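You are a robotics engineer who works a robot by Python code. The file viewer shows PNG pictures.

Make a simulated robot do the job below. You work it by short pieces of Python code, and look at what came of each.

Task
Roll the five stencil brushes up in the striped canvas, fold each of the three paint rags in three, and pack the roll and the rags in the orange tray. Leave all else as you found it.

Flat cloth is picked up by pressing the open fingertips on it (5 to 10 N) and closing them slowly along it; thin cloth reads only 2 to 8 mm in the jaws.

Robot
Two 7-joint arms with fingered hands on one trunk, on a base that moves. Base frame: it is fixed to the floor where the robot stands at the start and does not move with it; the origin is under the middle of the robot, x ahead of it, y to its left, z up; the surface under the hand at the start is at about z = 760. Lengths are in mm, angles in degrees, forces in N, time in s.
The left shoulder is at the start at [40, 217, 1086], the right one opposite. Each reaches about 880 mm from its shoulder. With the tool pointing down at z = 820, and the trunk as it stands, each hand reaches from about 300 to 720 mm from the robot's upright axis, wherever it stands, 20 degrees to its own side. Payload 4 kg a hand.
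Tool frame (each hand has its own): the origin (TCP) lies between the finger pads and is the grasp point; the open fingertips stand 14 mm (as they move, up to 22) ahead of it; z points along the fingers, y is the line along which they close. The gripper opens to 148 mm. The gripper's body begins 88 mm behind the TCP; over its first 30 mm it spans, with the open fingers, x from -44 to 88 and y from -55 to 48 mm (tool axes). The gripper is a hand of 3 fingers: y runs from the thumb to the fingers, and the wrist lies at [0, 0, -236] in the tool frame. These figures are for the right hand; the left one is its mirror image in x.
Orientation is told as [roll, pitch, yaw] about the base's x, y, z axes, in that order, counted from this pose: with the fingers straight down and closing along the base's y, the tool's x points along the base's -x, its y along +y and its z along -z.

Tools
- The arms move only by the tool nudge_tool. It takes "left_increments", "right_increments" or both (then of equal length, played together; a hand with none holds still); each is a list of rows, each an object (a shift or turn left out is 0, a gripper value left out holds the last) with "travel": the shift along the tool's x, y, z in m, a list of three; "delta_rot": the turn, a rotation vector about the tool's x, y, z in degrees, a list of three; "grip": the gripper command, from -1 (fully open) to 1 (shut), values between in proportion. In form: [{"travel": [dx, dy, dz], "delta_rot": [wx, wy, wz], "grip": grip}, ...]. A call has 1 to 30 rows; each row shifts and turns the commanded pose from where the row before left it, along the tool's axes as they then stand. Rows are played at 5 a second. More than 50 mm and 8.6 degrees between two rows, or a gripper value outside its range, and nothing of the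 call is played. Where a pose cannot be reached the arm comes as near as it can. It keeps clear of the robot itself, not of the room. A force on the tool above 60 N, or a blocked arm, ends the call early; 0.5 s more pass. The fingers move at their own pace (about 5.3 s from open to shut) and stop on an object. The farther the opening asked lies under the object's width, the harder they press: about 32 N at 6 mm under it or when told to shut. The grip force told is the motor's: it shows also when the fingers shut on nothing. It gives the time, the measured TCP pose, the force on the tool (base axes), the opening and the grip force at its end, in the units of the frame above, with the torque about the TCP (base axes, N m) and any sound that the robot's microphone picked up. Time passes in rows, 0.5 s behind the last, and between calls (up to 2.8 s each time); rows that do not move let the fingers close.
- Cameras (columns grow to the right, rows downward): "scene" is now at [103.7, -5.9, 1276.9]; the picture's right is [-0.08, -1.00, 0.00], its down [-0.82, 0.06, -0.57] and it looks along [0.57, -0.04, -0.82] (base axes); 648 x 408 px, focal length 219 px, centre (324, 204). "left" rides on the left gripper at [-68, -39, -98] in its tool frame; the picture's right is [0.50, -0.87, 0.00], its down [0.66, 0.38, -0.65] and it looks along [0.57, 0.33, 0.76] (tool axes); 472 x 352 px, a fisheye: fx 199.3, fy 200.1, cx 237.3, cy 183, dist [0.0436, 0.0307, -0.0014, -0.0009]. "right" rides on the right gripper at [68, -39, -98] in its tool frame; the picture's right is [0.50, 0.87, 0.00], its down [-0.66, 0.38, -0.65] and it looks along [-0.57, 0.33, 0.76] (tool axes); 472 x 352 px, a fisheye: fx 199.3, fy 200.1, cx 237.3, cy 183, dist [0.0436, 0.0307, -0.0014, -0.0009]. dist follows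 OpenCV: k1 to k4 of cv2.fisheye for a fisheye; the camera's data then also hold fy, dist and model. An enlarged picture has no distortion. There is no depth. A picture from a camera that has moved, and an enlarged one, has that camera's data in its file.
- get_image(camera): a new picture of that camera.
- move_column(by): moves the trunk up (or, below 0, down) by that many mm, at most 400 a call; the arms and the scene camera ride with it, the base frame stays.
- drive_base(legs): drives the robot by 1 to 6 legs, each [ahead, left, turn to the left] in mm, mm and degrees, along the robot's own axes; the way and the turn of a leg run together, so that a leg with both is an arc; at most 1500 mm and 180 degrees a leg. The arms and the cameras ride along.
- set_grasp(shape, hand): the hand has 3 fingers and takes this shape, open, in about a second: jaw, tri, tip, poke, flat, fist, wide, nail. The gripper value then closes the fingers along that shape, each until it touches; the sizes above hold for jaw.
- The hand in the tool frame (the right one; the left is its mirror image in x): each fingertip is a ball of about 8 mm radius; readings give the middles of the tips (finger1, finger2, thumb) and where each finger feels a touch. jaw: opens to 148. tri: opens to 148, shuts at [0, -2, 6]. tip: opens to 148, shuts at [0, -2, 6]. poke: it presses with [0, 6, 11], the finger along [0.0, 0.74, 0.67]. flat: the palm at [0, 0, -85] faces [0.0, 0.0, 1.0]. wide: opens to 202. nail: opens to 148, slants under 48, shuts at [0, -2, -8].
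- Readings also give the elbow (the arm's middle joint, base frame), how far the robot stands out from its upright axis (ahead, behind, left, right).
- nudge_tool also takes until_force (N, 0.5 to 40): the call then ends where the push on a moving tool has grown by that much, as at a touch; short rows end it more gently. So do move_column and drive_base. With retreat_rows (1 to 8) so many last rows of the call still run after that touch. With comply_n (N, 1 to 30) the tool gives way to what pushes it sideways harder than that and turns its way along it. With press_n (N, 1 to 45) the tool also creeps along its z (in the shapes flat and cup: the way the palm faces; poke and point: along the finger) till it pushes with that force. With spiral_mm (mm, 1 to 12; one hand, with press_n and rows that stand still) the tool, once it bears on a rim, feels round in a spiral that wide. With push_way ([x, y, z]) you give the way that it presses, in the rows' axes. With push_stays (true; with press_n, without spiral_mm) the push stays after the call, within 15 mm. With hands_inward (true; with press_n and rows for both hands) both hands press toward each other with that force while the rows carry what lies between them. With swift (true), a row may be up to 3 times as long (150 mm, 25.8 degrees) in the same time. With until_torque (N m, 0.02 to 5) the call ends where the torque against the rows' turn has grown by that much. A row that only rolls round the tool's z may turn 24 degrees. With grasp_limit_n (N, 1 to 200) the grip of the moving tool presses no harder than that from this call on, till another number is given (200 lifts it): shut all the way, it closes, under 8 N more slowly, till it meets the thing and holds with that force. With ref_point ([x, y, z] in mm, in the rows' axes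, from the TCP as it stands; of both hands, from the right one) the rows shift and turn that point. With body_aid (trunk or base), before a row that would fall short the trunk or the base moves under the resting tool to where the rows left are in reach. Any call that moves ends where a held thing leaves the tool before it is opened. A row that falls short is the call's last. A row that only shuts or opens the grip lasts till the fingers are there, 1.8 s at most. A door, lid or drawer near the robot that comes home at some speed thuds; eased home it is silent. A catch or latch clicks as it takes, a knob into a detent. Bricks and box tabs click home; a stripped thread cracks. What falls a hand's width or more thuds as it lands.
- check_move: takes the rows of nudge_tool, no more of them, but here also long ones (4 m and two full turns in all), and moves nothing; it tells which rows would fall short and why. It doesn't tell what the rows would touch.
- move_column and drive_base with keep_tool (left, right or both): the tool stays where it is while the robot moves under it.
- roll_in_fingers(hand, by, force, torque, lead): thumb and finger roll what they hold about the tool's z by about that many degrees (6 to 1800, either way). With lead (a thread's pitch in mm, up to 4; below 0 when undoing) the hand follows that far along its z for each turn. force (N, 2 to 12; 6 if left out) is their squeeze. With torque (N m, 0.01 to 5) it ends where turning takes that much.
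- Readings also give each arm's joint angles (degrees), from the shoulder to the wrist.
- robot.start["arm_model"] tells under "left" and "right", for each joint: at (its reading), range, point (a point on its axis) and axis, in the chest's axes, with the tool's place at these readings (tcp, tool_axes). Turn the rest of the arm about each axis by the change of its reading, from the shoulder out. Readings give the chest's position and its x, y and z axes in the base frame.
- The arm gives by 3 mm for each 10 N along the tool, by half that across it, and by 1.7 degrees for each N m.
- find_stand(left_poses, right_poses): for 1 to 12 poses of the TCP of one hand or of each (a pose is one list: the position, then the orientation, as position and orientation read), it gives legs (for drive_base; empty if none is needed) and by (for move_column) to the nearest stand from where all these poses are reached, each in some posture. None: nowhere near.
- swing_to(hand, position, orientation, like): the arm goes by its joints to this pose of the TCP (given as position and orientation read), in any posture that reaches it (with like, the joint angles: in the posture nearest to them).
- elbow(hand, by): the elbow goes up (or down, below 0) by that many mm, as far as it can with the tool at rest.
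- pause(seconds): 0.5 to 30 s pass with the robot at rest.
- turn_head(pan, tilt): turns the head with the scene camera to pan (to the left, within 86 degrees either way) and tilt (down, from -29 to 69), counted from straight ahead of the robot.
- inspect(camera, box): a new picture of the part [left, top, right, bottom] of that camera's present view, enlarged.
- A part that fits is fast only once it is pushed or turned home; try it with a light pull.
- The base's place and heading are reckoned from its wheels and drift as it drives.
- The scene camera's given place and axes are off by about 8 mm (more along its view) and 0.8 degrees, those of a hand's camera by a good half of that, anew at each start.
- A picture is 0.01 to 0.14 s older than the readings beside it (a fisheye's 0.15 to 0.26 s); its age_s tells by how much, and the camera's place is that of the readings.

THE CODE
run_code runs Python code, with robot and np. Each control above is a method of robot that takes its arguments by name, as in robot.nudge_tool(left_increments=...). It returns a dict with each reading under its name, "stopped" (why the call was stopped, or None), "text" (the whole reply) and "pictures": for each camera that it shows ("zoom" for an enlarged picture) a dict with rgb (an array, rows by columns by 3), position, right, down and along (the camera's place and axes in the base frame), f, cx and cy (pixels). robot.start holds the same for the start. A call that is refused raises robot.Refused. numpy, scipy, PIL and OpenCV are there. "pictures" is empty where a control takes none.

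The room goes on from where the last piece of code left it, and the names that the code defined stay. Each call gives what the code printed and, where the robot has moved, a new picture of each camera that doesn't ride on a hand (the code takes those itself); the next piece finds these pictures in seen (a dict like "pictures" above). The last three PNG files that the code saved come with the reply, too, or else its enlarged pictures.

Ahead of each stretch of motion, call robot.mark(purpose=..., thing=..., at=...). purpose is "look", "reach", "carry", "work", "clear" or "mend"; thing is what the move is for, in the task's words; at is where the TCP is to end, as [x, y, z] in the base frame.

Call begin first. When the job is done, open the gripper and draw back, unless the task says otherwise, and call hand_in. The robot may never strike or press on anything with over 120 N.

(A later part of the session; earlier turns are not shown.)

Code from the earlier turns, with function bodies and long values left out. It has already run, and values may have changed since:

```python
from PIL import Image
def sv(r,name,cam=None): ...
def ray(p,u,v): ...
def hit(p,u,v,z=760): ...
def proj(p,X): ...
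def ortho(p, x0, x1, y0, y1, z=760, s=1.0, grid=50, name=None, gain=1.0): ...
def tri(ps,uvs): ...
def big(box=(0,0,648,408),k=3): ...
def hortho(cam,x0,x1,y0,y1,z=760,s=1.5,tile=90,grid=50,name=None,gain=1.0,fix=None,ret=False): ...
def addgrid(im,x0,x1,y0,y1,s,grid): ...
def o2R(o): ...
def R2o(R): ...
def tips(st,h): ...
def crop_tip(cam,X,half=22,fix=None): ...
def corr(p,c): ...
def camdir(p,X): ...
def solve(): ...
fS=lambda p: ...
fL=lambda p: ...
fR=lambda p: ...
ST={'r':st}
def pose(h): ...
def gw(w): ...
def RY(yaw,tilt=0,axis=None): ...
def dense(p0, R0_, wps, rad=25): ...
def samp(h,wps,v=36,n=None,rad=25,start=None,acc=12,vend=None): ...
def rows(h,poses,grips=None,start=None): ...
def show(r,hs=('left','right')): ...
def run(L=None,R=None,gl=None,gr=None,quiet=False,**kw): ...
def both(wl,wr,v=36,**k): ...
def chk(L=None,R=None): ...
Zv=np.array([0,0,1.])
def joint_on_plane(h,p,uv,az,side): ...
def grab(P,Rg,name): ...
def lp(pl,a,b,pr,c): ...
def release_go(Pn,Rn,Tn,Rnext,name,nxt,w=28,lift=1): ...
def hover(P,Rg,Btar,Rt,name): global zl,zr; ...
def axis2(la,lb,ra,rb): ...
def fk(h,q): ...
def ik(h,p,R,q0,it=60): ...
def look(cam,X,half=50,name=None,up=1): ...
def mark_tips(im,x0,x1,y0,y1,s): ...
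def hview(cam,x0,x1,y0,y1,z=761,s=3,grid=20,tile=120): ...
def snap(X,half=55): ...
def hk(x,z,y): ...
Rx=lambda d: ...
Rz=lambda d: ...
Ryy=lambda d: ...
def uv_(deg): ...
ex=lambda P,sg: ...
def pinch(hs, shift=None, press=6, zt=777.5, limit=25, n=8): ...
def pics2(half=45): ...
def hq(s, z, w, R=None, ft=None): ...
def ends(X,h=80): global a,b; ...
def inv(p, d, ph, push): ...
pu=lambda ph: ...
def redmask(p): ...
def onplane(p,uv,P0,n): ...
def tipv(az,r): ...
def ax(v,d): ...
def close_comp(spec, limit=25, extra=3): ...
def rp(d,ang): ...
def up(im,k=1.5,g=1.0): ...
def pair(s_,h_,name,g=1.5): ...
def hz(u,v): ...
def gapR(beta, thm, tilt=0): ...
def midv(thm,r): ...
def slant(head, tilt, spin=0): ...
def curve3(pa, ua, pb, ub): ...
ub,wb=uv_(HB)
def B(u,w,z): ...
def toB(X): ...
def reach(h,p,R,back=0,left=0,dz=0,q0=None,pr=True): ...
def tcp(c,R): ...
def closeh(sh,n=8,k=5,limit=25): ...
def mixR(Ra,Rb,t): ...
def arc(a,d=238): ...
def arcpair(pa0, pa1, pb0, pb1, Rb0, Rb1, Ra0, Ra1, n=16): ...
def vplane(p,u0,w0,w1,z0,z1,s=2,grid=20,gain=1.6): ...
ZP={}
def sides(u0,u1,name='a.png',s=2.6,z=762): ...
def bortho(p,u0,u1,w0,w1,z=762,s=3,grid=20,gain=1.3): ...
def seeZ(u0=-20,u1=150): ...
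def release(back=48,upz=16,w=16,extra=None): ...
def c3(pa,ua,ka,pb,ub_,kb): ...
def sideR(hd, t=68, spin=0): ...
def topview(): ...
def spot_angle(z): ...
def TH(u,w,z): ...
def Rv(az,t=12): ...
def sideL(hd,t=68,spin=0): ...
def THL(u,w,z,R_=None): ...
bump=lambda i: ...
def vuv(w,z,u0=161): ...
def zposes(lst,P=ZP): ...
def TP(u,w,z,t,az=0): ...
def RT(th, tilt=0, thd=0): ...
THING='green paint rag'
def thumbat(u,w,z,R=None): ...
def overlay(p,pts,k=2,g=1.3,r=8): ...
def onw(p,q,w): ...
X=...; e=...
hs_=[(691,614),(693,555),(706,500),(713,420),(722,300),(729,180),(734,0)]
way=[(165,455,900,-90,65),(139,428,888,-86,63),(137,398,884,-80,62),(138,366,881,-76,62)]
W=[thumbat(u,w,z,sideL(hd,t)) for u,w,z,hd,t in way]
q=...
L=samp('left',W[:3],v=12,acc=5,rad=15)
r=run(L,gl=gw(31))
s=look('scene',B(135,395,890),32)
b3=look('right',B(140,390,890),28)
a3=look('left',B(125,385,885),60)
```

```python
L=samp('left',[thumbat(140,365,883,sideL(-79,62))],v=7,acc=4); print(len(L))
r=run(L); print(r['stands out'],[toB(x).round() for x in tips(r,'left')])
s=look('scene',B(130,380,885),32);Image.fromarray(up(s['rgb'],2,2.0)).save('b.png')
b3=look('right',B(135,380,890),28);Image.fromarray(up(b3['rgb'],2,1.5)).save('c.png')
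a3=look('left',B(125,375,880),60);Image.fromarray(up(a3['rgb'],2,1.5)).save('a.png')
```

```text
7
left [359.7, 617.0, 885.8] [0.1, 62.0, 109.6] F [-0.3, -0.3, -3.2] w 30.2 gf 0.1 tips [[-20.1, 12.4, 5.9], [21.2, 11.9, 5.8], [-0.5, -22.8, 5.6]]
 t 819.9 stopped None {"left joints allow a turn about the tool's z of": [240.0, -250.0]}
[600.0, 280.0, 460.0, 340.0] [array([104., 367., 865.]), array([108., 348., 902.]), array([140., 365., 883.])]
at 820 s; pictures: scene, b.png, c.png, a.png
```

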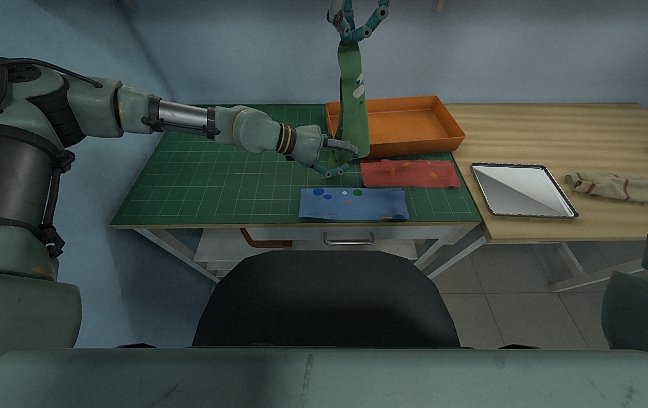

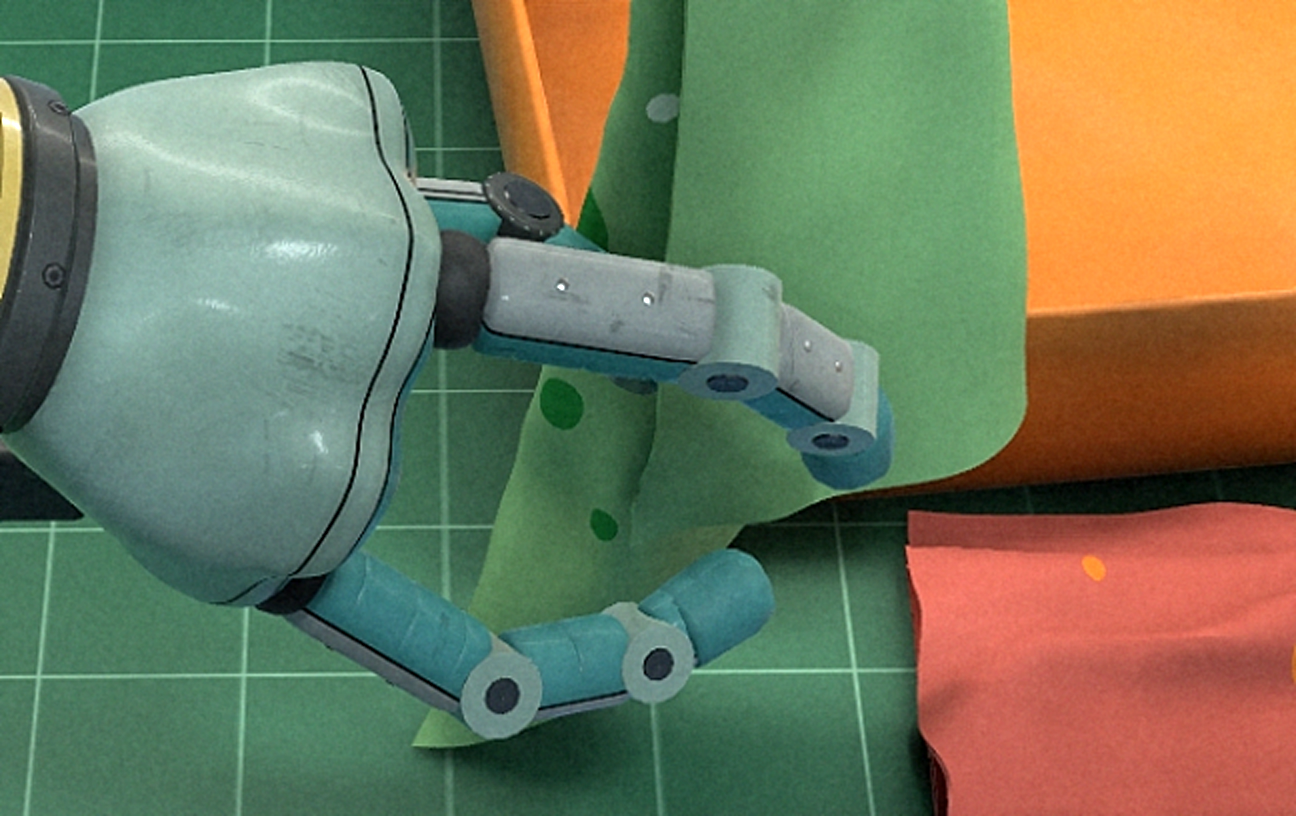

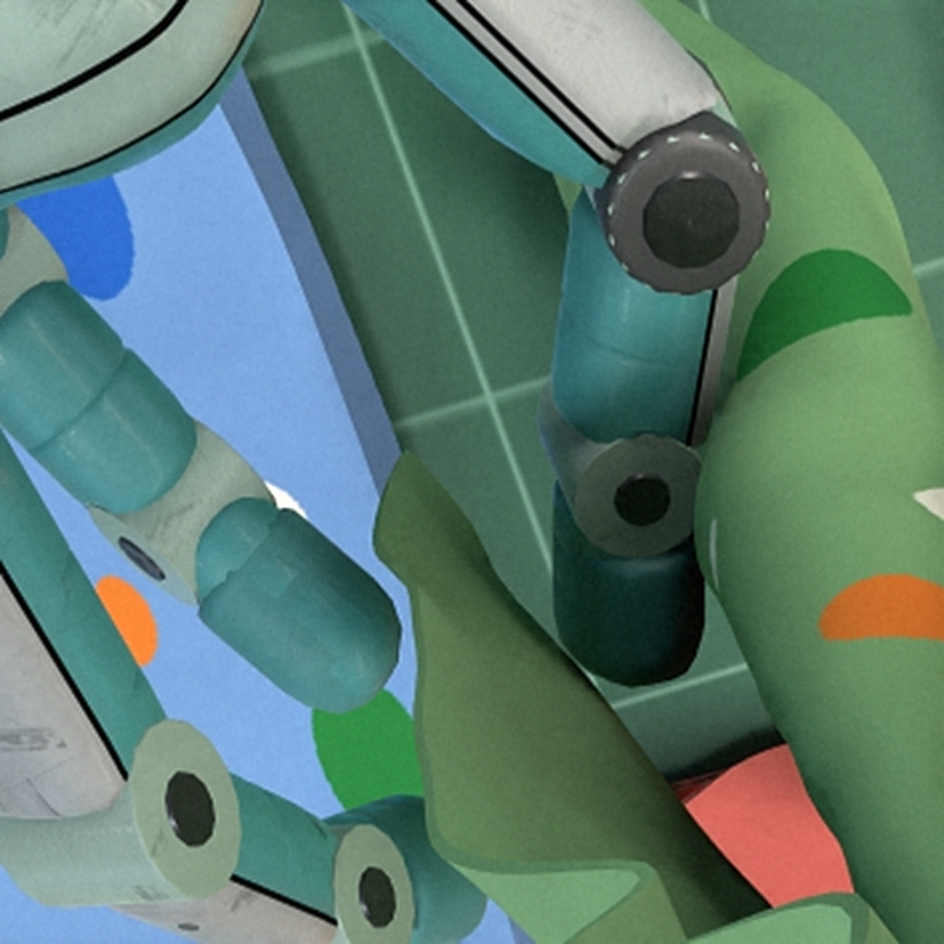

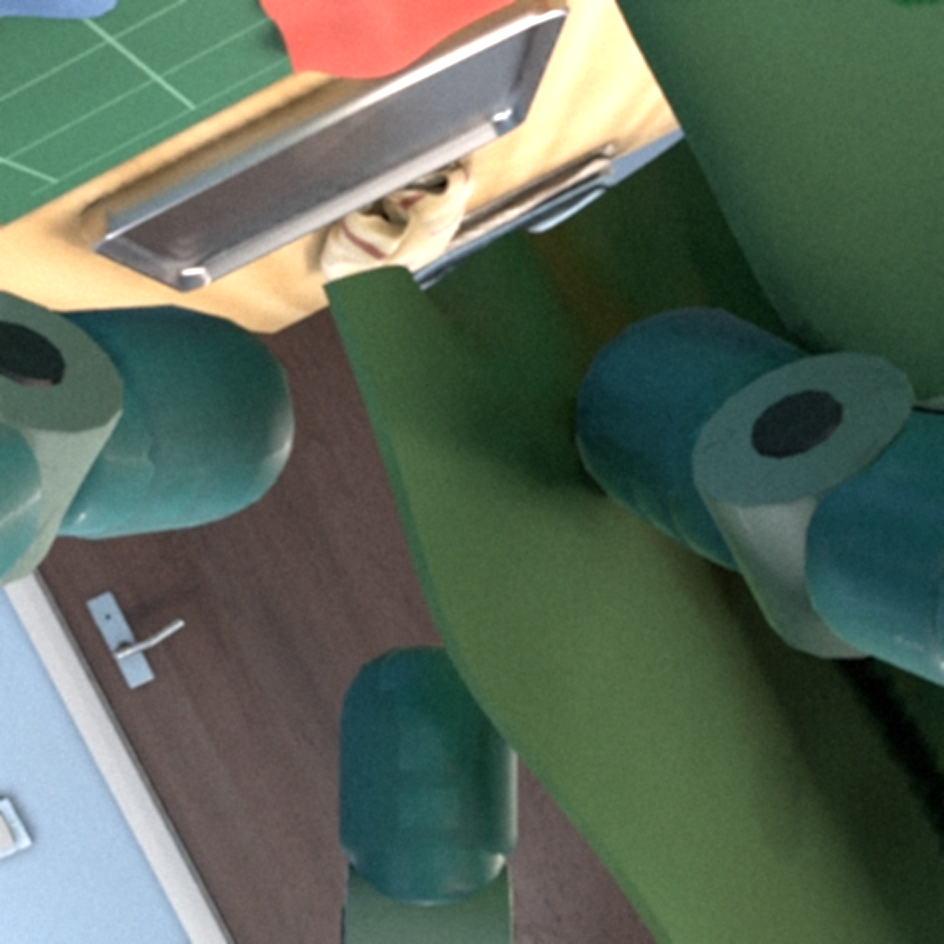

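```python
X,e=tri([s,b3,a3],[np.array((633,533))/2,np.array((405,452))/2,np.array((325,285))/2]); cB=toB(X); print('B',cB.round(1),e)
c=toB(tips(ST['r'],'left').mean(0)); print(c.round(1))
tgt=np.array([126,cB[1]-24,cB[2]+23]); sh=tgt-c; sh[1]=np.clip(sh[1],-3,4); sh[2]=np.clip(sh[2],-3,4); print(sh)
r=closeh({'left':sh[0]*ub+sh[1]*wb+sh[2]*Zv},n=9,k=5); print([toB(x).round(1) for x in tips(r,'left')])
s=look('scene',B(130,380,885),32);Image.fromarray(up(s['rgb'],2,2.0)).save('b.png')
b3=look('right',B(135,380,890),28);Image.fromarray(up(b3['rgb'],2,1.5)).save('c.png')
a3=look('left',B(125,375,880),60);Image.fromarray(up(a3['rgb'],2,1.5)).save('a.png')
```

```text
B [122.6 384.2 861.3] [array([-0.6, -0.9]), array([-1.2,  2.2]), array([ 0.1, -2.9])]
[117.4 359.7 883.3]
[8.5603827  0.48854623 1.05939977]
left [367.9, 618.8, 887.1] [0.1, 62.0, 109.6] F [-0.9, -1.1, -3.4] w 0.0 gf 24.8 tips [[-7.1, 5.9, 8.3], [6.1, 5.4, 6.6], [0.0, -4.9, 7.6]]
 t 821.8 stopped None {'left_mean force': [-1.19, -0.87, -3.69], 'right_mean force': [-0.37, -1.62, 0.09], "left joints allow a turn about the tool's z of": [230.0, -250.0]}
[array([120.3, 360.4, 876.9]), array([121.7, 355.9, 889.4]), array([131.4, 359.8, 883.5])]
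at 822 s; pictures: scene, b.png, c.png, a.png
```

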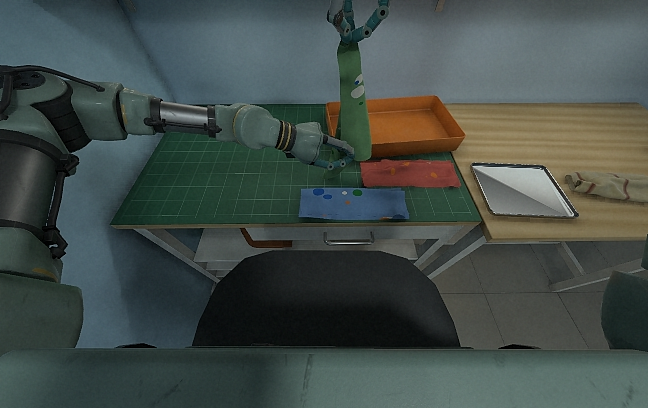

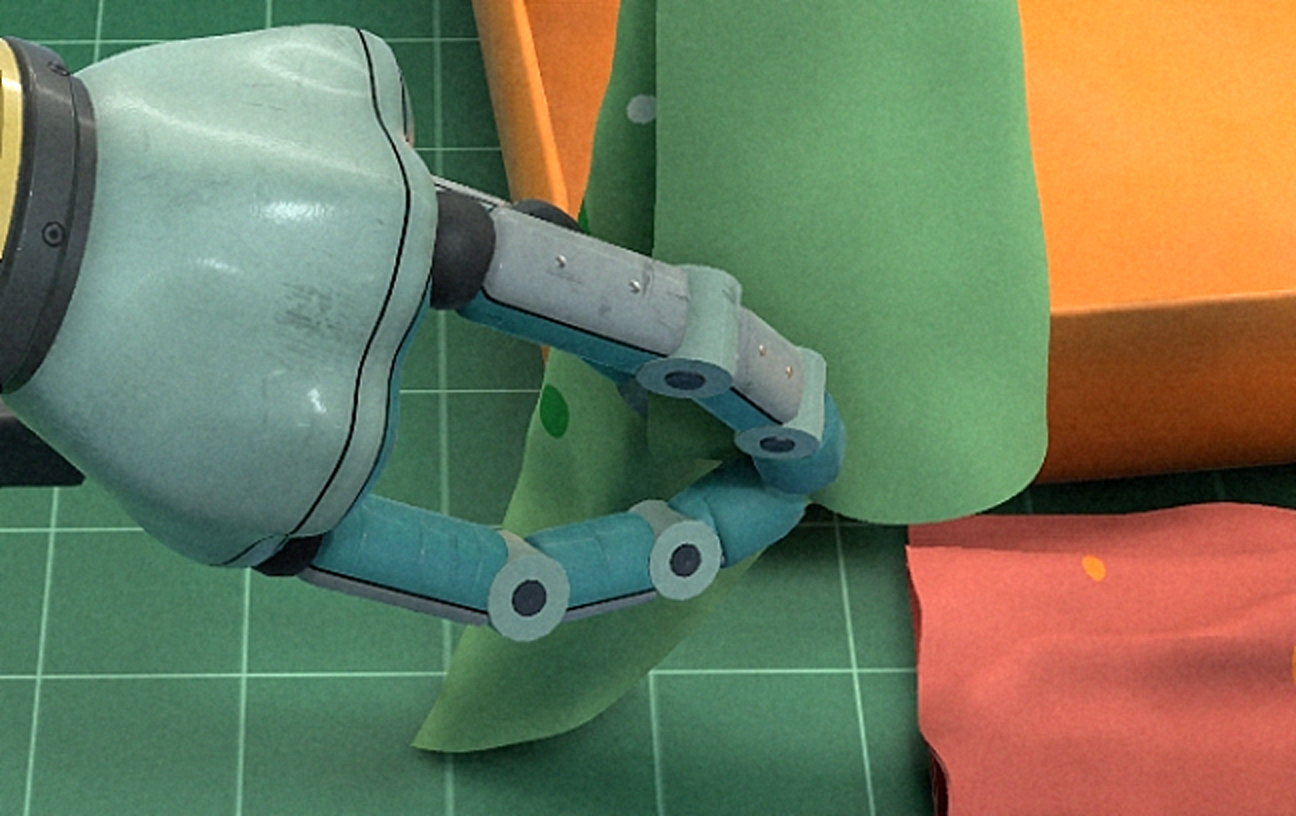

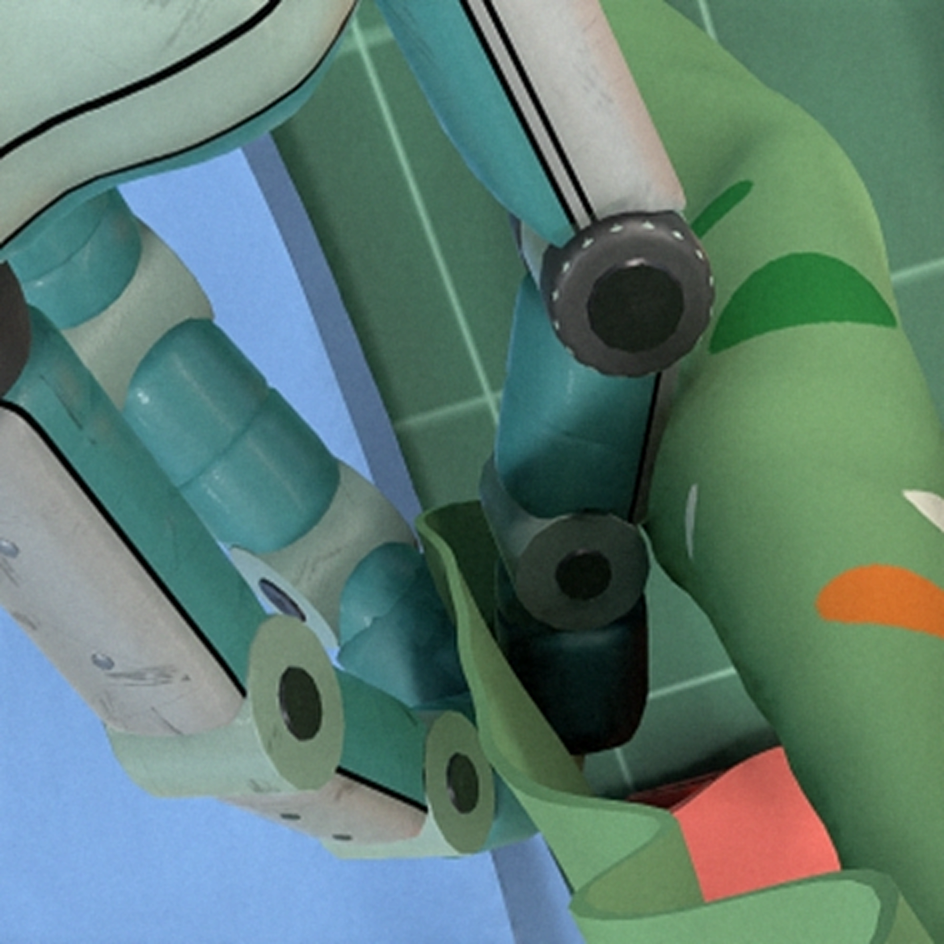

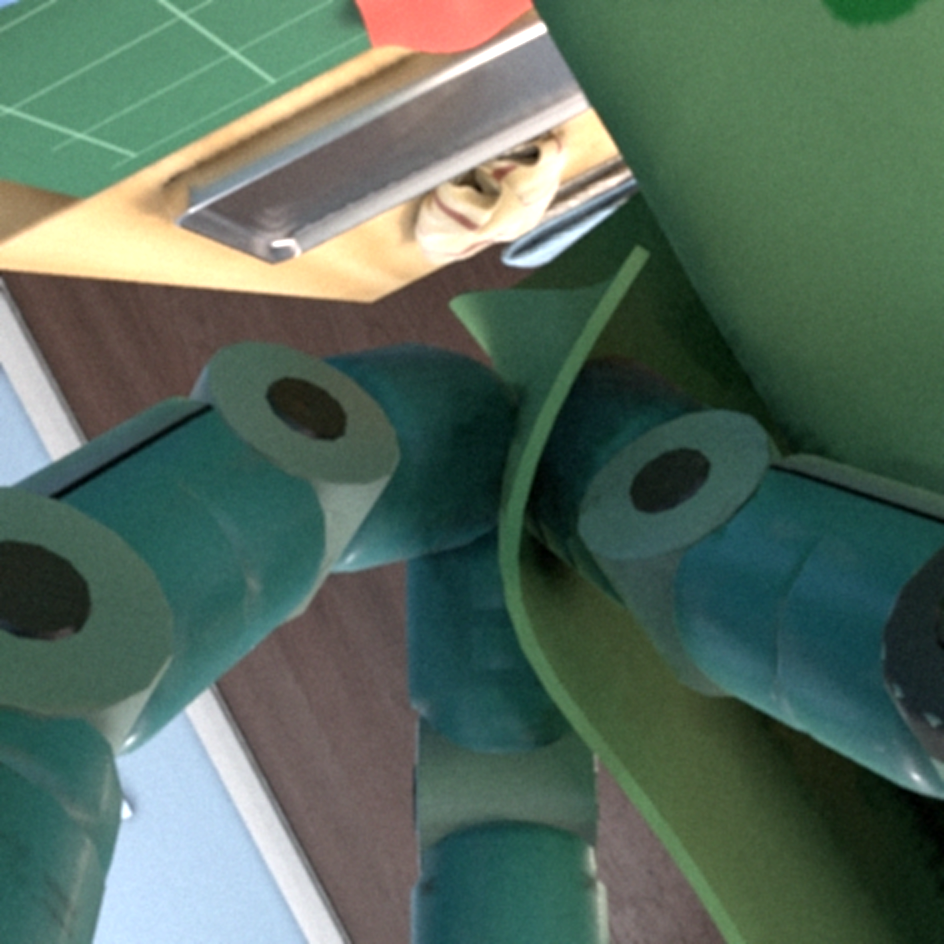

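```python
pl,Rl0=pose('left'); pr,Rr0=pose('right')
cl=tips(ST['r'],'left').mean(0); cr=tips(ST['r'],'right').mean(0); print(np.linalg.norm(cl-cr),np.linalg.norm(pl-pr))
A_,B_=arcpair(pr,B(150,352,1103),pl,B(150,593,1103),Rl0,Rv(0,15),Rr0,Rv(25,15),n=22)
q=None; mx=0
for p,R_ in B_[::2]:
    q=reach('left',p,R_,q0=q)[0]
print([round(float(np.linalg.norm((p+6*R1[:,2])-(p2+3*R2[:,2])))) for (p,R1),(p2,R2) in zip(B_,A_)])
t=chk(B_,A_)
```

```text
243.97283441087464 242.39236786664713
left [125. 369. 887.] err 0.0 0.0 q [  93.   33. -111.  105.  -65.   13.   54.] elbow(chest) [357. 392.  10.]
left [125. 395. 888.] err 0.0 0.0 q [  98.   35. -114.  107.  -67.   16.   54.] elbow(chest) [349. 403.  32.]
left [125. 433. 895.] err 0.0 0.0 q [ 104.   37. -118.  108.  -69.   22.   54.] elbow(chest) [335. 417.  63.]
left [126. 469. 908.] err 0.0 0.0 q [ 111.   39. -121.  109.  -70.   29.   52.] elbow(chest) [321. 427.  93.]
left [128. 501. 927.] err 0.0 0.0 q [ 117.   40. -124.  109.  -72.   37.   49.] elbow(chest) [306. 432. 121.]
left [131. 529. 951.] err 0.0 0.0 q [ 123.   40. -126.  108.  -73.   46.   45.] elbow(chest) [293. 431. 149.]
left [134. 553. 979.] err 0.0 0.0 q [ 129.   38. -128.  106.  -73.   54.   41.] elbow(chest) [280. 424. 178.]
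left [ 138.  572. 1011.] err 0.0 0.0 q [ 134.   36. -130.  103.  -74.   63.   36.] elbow(chest) [270. 410. 206.]
left [ 143.  585. 1046.] err 0.0 0.0 q [ 139.   32. -131.   98.  -74.   71.   31.] elbow(chest) [260. 389. 233.]
left [ 147.  592. 1081.] err 0.0 0.0 q [ 143.   27. -133.   93.  -75.   78.   25.] elbow(chest) [253. 363. 257.]
left [ 150.  593. 1101.] err 0.0 0.0 q [ 145.   24. -134.   90.  -75.   82.   22.] elbow(chest) [249. 347. 268.]
[242, 241, 240, 239, 237, 236, 235, 234, 234, 233, 233, 233, 234, 234, 235, 236, 237, 238, 239, 240, 241, 241]
every row is in reach
left fingertips at the last pose, as now bent (base frame): [[354.0, 853.0, 1094.0], [354.0, 840.0, 1094.0], [365.0, 848.0, 1097.0]]
right fingertips at the last pose, as now bent (base frame): [[394.0, 603.0, 1101.0], [391.0, 617.0, 1101.0], [403.0, 615.0, 1104.0]]
at 822 s; pictures: scene
```

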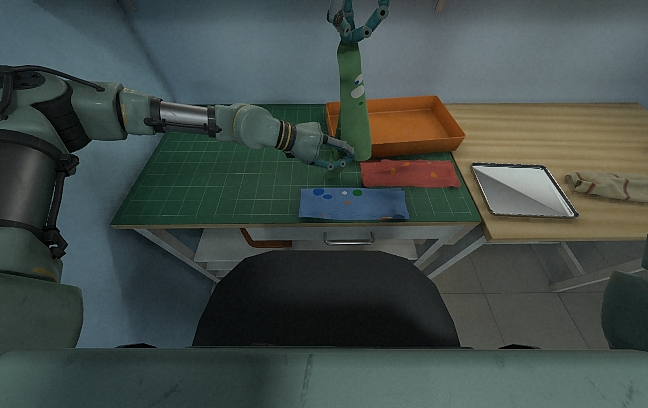

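```python
robot.mark(purpose='work',thing=THING,at=[float(x) for x in B(150,593,1103)])
r=run(B_,A_); print(r['stands out'])
s=look('scene',B(150,475,960),95);Image.fromarray(vplane(s,152,290,660,780,1130,s=2.6,gain=1.9)).save('b.png')
a=look('left',pose('left')[0]-30*Zv,90); b=look('right',pose('right')[0]-30*Zv,90)
Image.fromarray(np.hstack([up(a['rgb'],1.5,1.3),up(b['rgb'],1.5,1.3)])).save('a.png')
```

```text
left [358.1, 847.4, 1103.3] [-14.7, 0.0, 98.5] F [-0.4, -1.6, -1.5] w 0.0 gf 24.7 tips [[-7.8, 6.1, 8.2], [5.1, 6.2, 6.4], [0.0, -4.9, 7.6]]
right [393.8, 609.2, 1103.6] [-13.8, 6.6, 122.6] F [-0.4, -0.4, 0.2] w 16.0 gf 25.0 tips [[4.8, 4.2, 2.1], [-7.9, -0.4, 1.9], [-0.1, -10.5, 2.3]]
 t 826.9 stopped None {"left joints allow a turn about the tool's z of": [190.0, -150.0], "right joints allow a turn about the tool's z of": [200.0, -170.0]}
[600.0, 280.0, 440.0, 370.0]
at 828 s; pictures: scene, b.png, a.png
```

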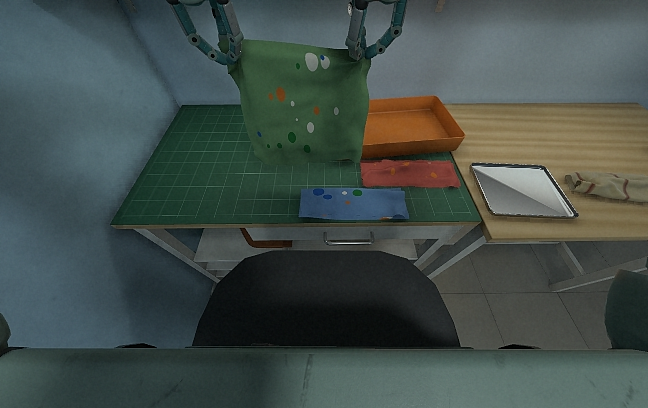

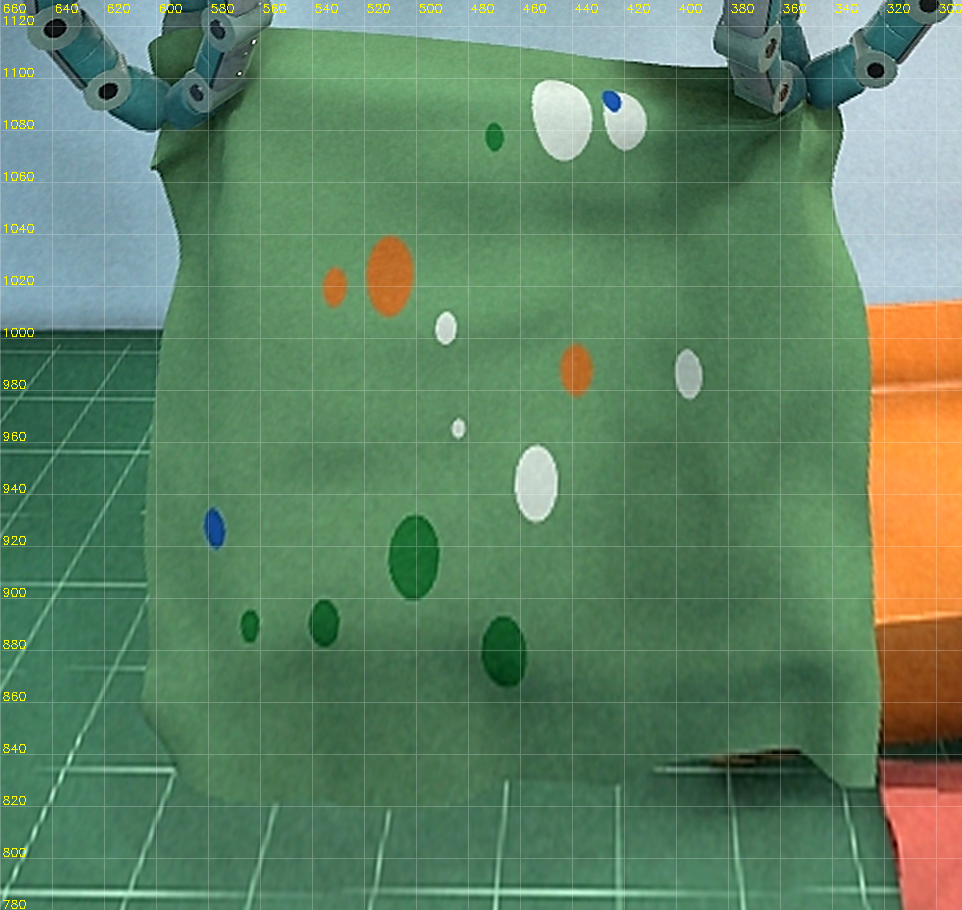

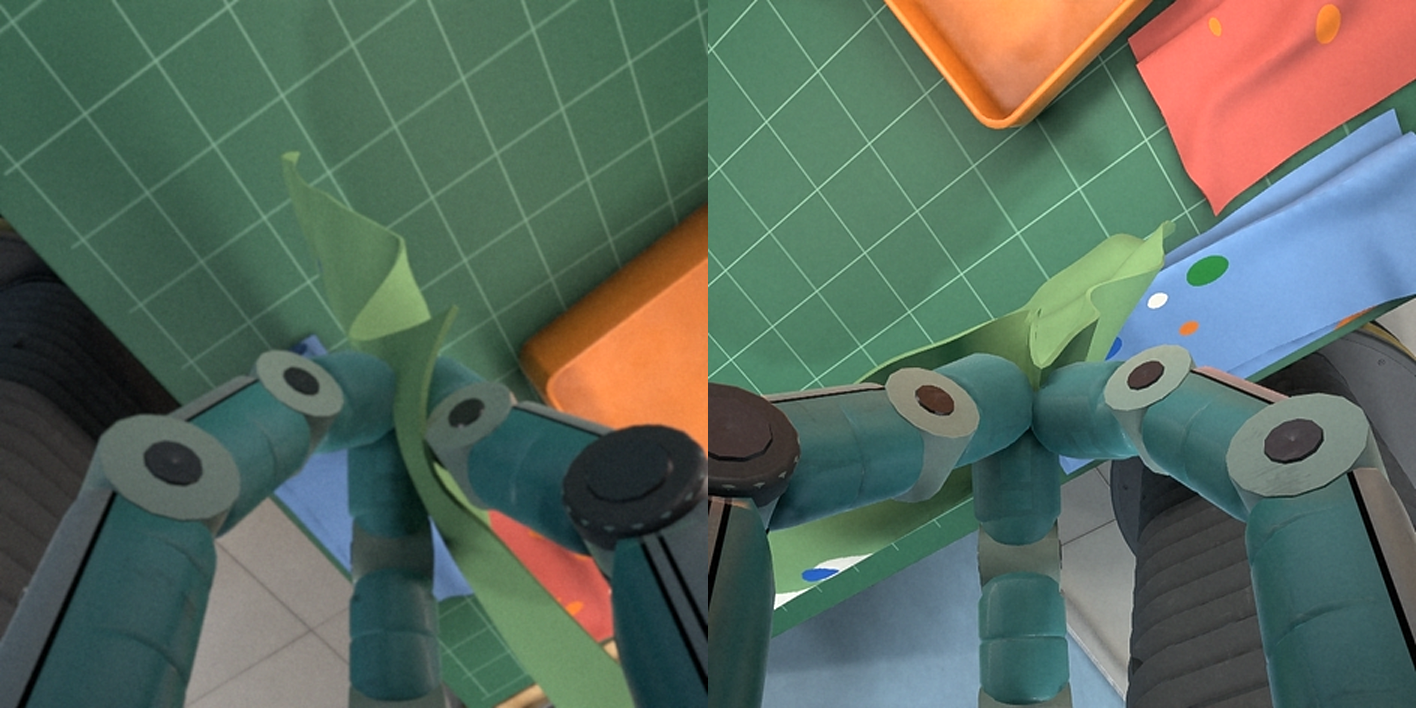

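```python
s=look('scene',B(150,465,850),50);Image.fromarray(up(s['rgb'],2,2.0)).save('b.png')
a=look('left',B(150,600,850),26); b=look('right',B(150,330,850),26)
Image.fromarray(np.hstack([up(a['rgb'],1.5,1.4),up(b['rgb'],1.5,1.3)])).save('a.png')
print([toB(tips(ST['r'],h).mean(0)).round(1) for h in ('left','right')])
```

```text
[array([ 148.3,  594. , 1095.5]), array([ 151.6,  354.1, 1102. ])]
at 828 s; pictures: b.png, a.png
```

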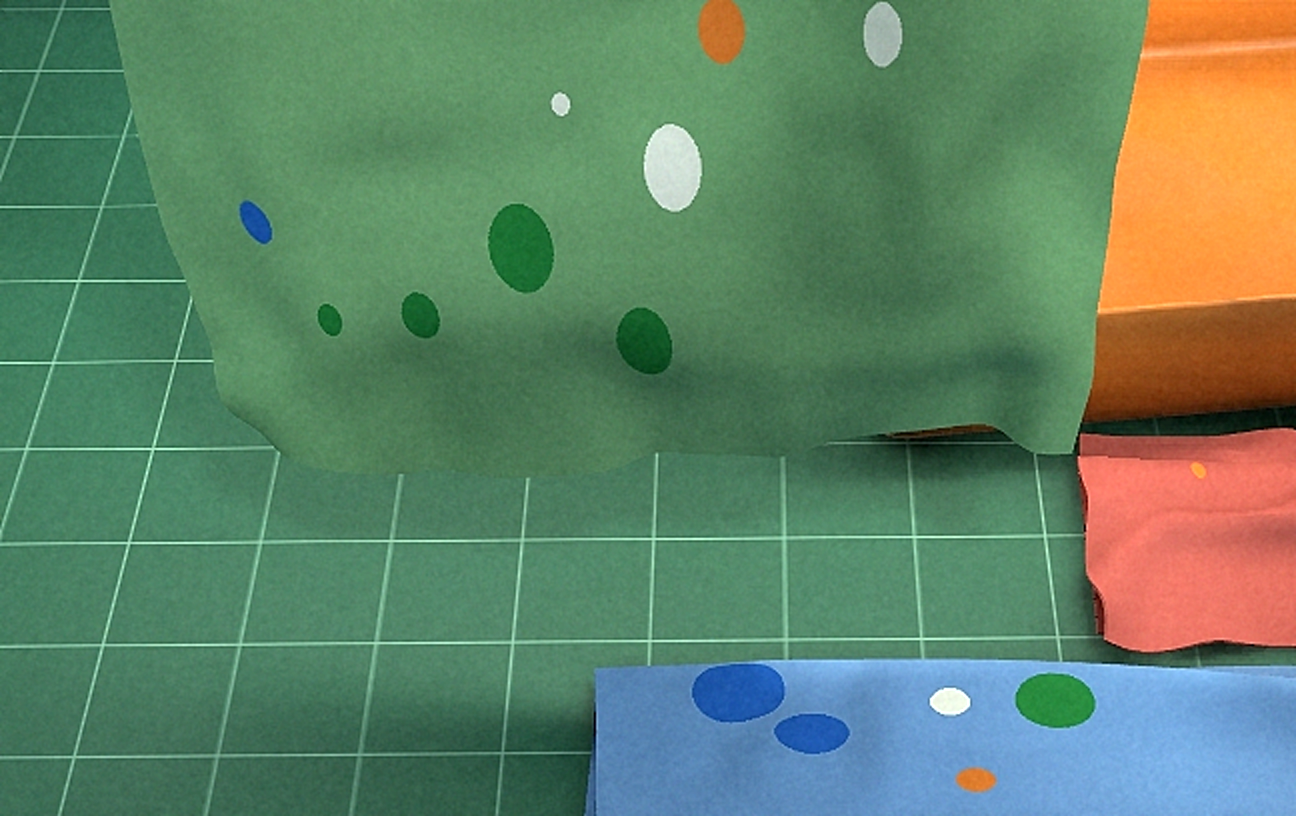

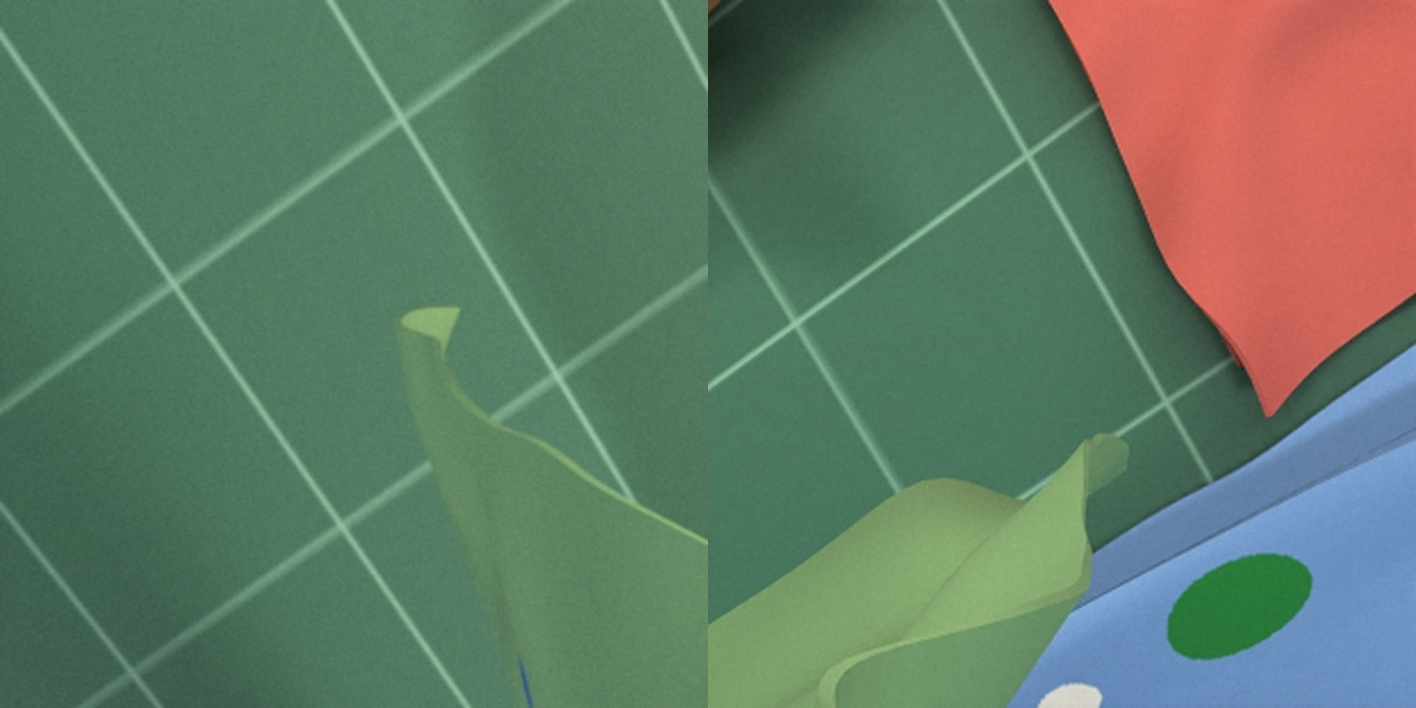

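```python
for p,q,q2 in [(a,(458,308),(232,410)),(a,(398,320),(217,385)),(b,(1128-708,455),(1074,452)),(b,(1095-708,437),(1091,385)),(b,(945-708,480),(985,425))]:
    X,e=tri([p,s],[np.array(q)/1.5,np.array(q2)/2]); print(toB(X).round(1),e)
for q in [(300,465),(400,474),(550,477),(660,452),(780,457),(890,435)]:
    d=ray(s,q[0]/2,q[1]/2); o=np.array(s['position']); print(q,[toB(o+(uu-toB(o)[0])/(d@ub)*d).round().tolist() for uu in (140,152)])
```

```text
[164.3 604.9 841.1] [array([-15.7,  -8.9]), array([ 5.1, -2.7])]
[157.6 607.7 856.8] [array([-2., -1.]), array([ 0.6, -0.4])]
[134.7 326.2 846.3] [array([-1.2,  0.4]), array([0.4, 0. ])]
[141.8 325.4 869.5] [array([ 9.2, -3.1]), array([-3.1, -0.7])]
[147.  352.9 846. ] [array([-7.9,  2.9]), array([2.8, 0.6])]
(300, 465) [[140.0, 583.0, 837.0], [152.0, 587.0, 825.0]]
(400, 474) [[140.0, 550.0, 833.0], [152.0, 554.0, 820.0]]
(550, 477) [[140.0, 500.0, 831.0], [152.0, 502.0, 818.0]]
(660, 452) [[140.0, 462.0, 842.0], [152.0, 464.0, 830.0]]
(780, 457) [[140.0, 423.0, 839.0], [152.0, 423.0, 827.0]]
(890, 435) [[140.0, 387.0, 849.0], [152.0, 386.0, 837.0]]
at 828 s; pictures: none, as the robot has not moved
```

```python
ZP.clear(); ZP.update({'wl':596,'wr':354,'hl':264,'hr':254,'sr':25,'sl':0})
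uf=224
robot.mark(purpose='work',thing=THING,at=[float(x) for x in B(uf-154,596,767+264-92)])
wl,wr=zposes([(uf-6,-14,15),(uf-6,-3,15),(uf-38,6,15),(uf-76,28,15)],ZP)
L0,R0=both(wl[:1],wr[:1],v=12,acc=3)
n=len(samp('left',wl[1:],v=9,acc=3,rad=15,start=L0[-1]))
L=L0+samp('left',wl[1:],v=9,acc=3,rad=15,start=L0[-1],n=n); R=R0+samp('right',wr[1:],v=9,acc=3,rad=15,start=R0[-1],n=n)
print(len(L0),len(L))
if 'every row' in chk(L[:30],R[:30]):
    r=run(L,R); print(r['stands out'])
    zs,a,b=seeZ(110,260)
```

```text
13 26
every row is in reach
left fingertips at the last pose, as now bent (base frame): [[353.0, 857.0, 994.0], [354.0, 844.0, 995.0], [364.0, 851.0, 997.0]]
right fingertips at the last pose, as now bent (base frame): [[392.0, 605.0, 991.0], [389.0, 618.0, 991.0], [400.0, 616.0, 994.0]]
left [357.7, 849.5, 1003.4] [-15.1, 0.0, 98.6] F [0.2, -1.3, -1.0] w 0.0 gf 25.3 tips [[-7.8, 6.1, 8.2], [5.1, 6.2, 6.4], [0.0, -4.9, 7.6]]
right [391.5, 610.7, 992.8] [-13.3, 5.9, 122.3] F [-0.7, -0.9, 0.7] w 16.0 gf 24.9 tips [[4.8, 4.2, 2.1], [-7.9, -0.4, 1.9], [-0.1, -10.5, 2.3]]
 t 834.2 stopped None {"left joints allow a turn about the tool's z of": [210.0, -130.0], "right joints allow a turn about the tool's z of": [180.0, -190.0]}
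[600.0, 280.0, 460.0, 390.0]
at 835 s; pictures: scene, a.png, b.png, c.png
```

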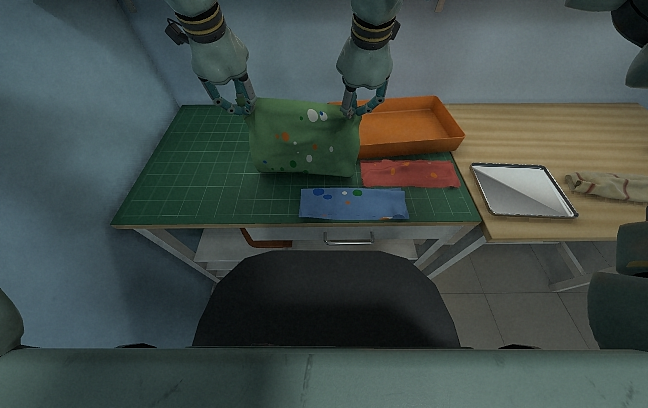

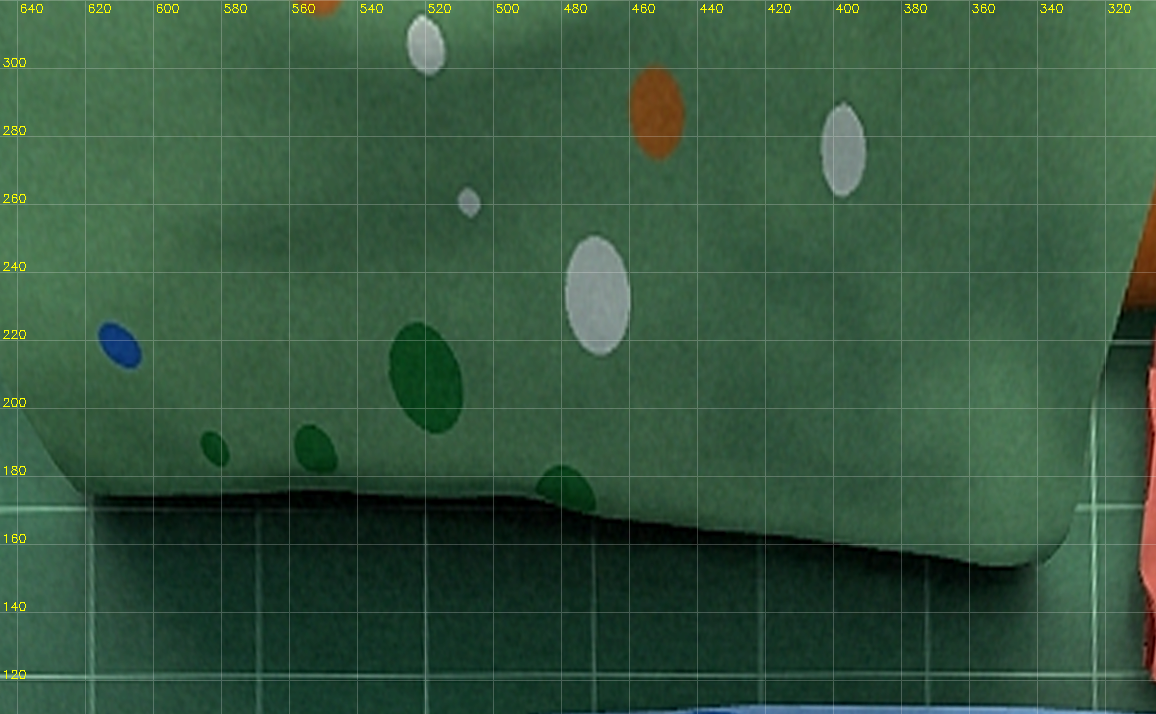

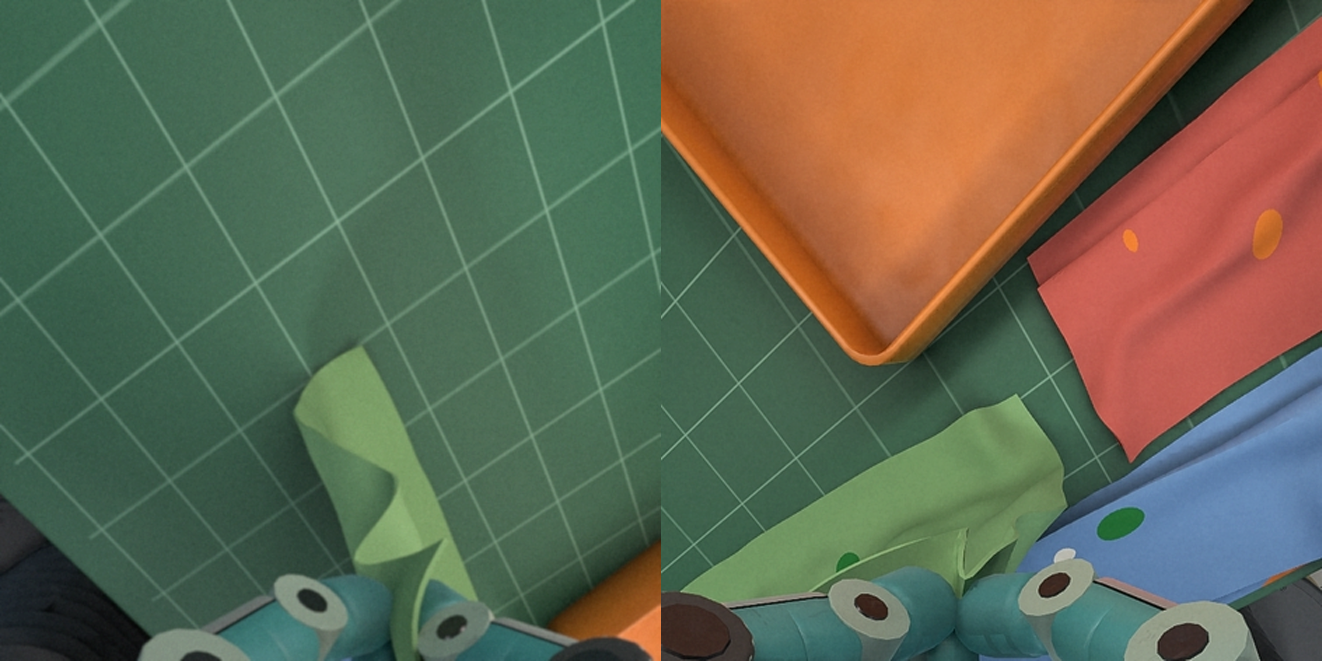

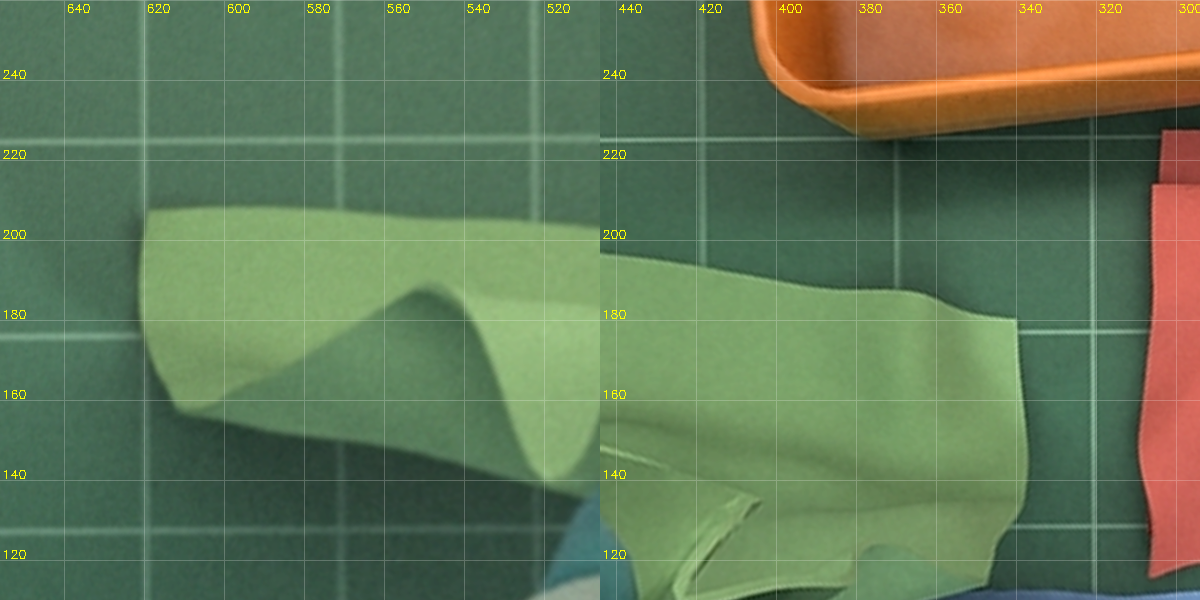

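```python
def zp2(lst,ul,ur):
    wl=[(B(ul+du,ZP['wl'],767+ZP['hl']-d),Rv(ZP['sl'],t)) for du,d,t in lst]
    wr=[(B(ur+du,ZP['wr'],767+ZP['hr']-d),Rv(ZP['sr'],t)) for du,d,t in lst]
    return wl,wr
ZP.update({'hl':265,'hr':252})
robot.mark(purpose='mend',thing=THING,at=[float(x) for x in B(160,596,767+265-36)])
wl,wr=zp2([(-35,0,15),(-20,-10,15),(0,-10,15),(-1,2,15),(-21,14,15),(-56,36,15)],216,229)
L0,R0=both(wl[:3],wr[:3],v=11,acc=3,rad=12)
L0+=[L0[-1]]*2; R0+=[R0[-1]]*2
n=len(samp('left',wl[3:],v=7,acc=3,rad=8,start=L0[-1]))
L=L0+samp('left',wl[3:],v=7,acc=3,rad=8,start=L0[-1],n=n); R=R0+samp('right',wr[3:],v=7,acc=3,rad=8,start=R0[-1],n=n)
print(len(L0),len(L))
if 'every row' in chk(L[:30],R[:30]):
    r=run(L,R); print(r['stands out'])
    zs,a,b=seeZ(110,260)
```

```text
14 28
every row is in reach
left fingertips at the last pose, as now bent (base frame): [[364.0, 860.0, 987.0], [365.0, 847.0, 988.0], [375.0, 853.0, 989.0]]
right fingertips at the last pose, as now bent (base frame): [[417.0, 608.0, 981.0], [414.0, 622.0, 981.0], [425.0, 620.0, 984.0]]
left [368.6, 851.9, 996.0] [-15.0, 0.0, 98.0] F [-0.1, -1.5, -1.8] w 0.0 gf 25.0 tips [[-7.8, 6.1, 8.2], [5.1, 6.2, 6.4], [0.0, -4.9, 7.6]]
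right [416.6, 614.3, 983.9] [-14.1, 6.3, 122.7] F [-0.2, 0.2, -0.3] w 16.0 gf 25.0 tips [[4.8, 4.2, 2.1], [-7.9, -0.4, 1.9], [-0.1, -10.5, 2.3]]
 t 840.5 stopped None {"left joints allow a turn about the tool's z of": [200.0, -140.0], "right joints allow a turn about the tool's z of": [180.0, -190.0]}
[620.0, 280.0, 460.0, 380.0]
at 841 s; pictures: scene, a.png, b.png, c.png
```

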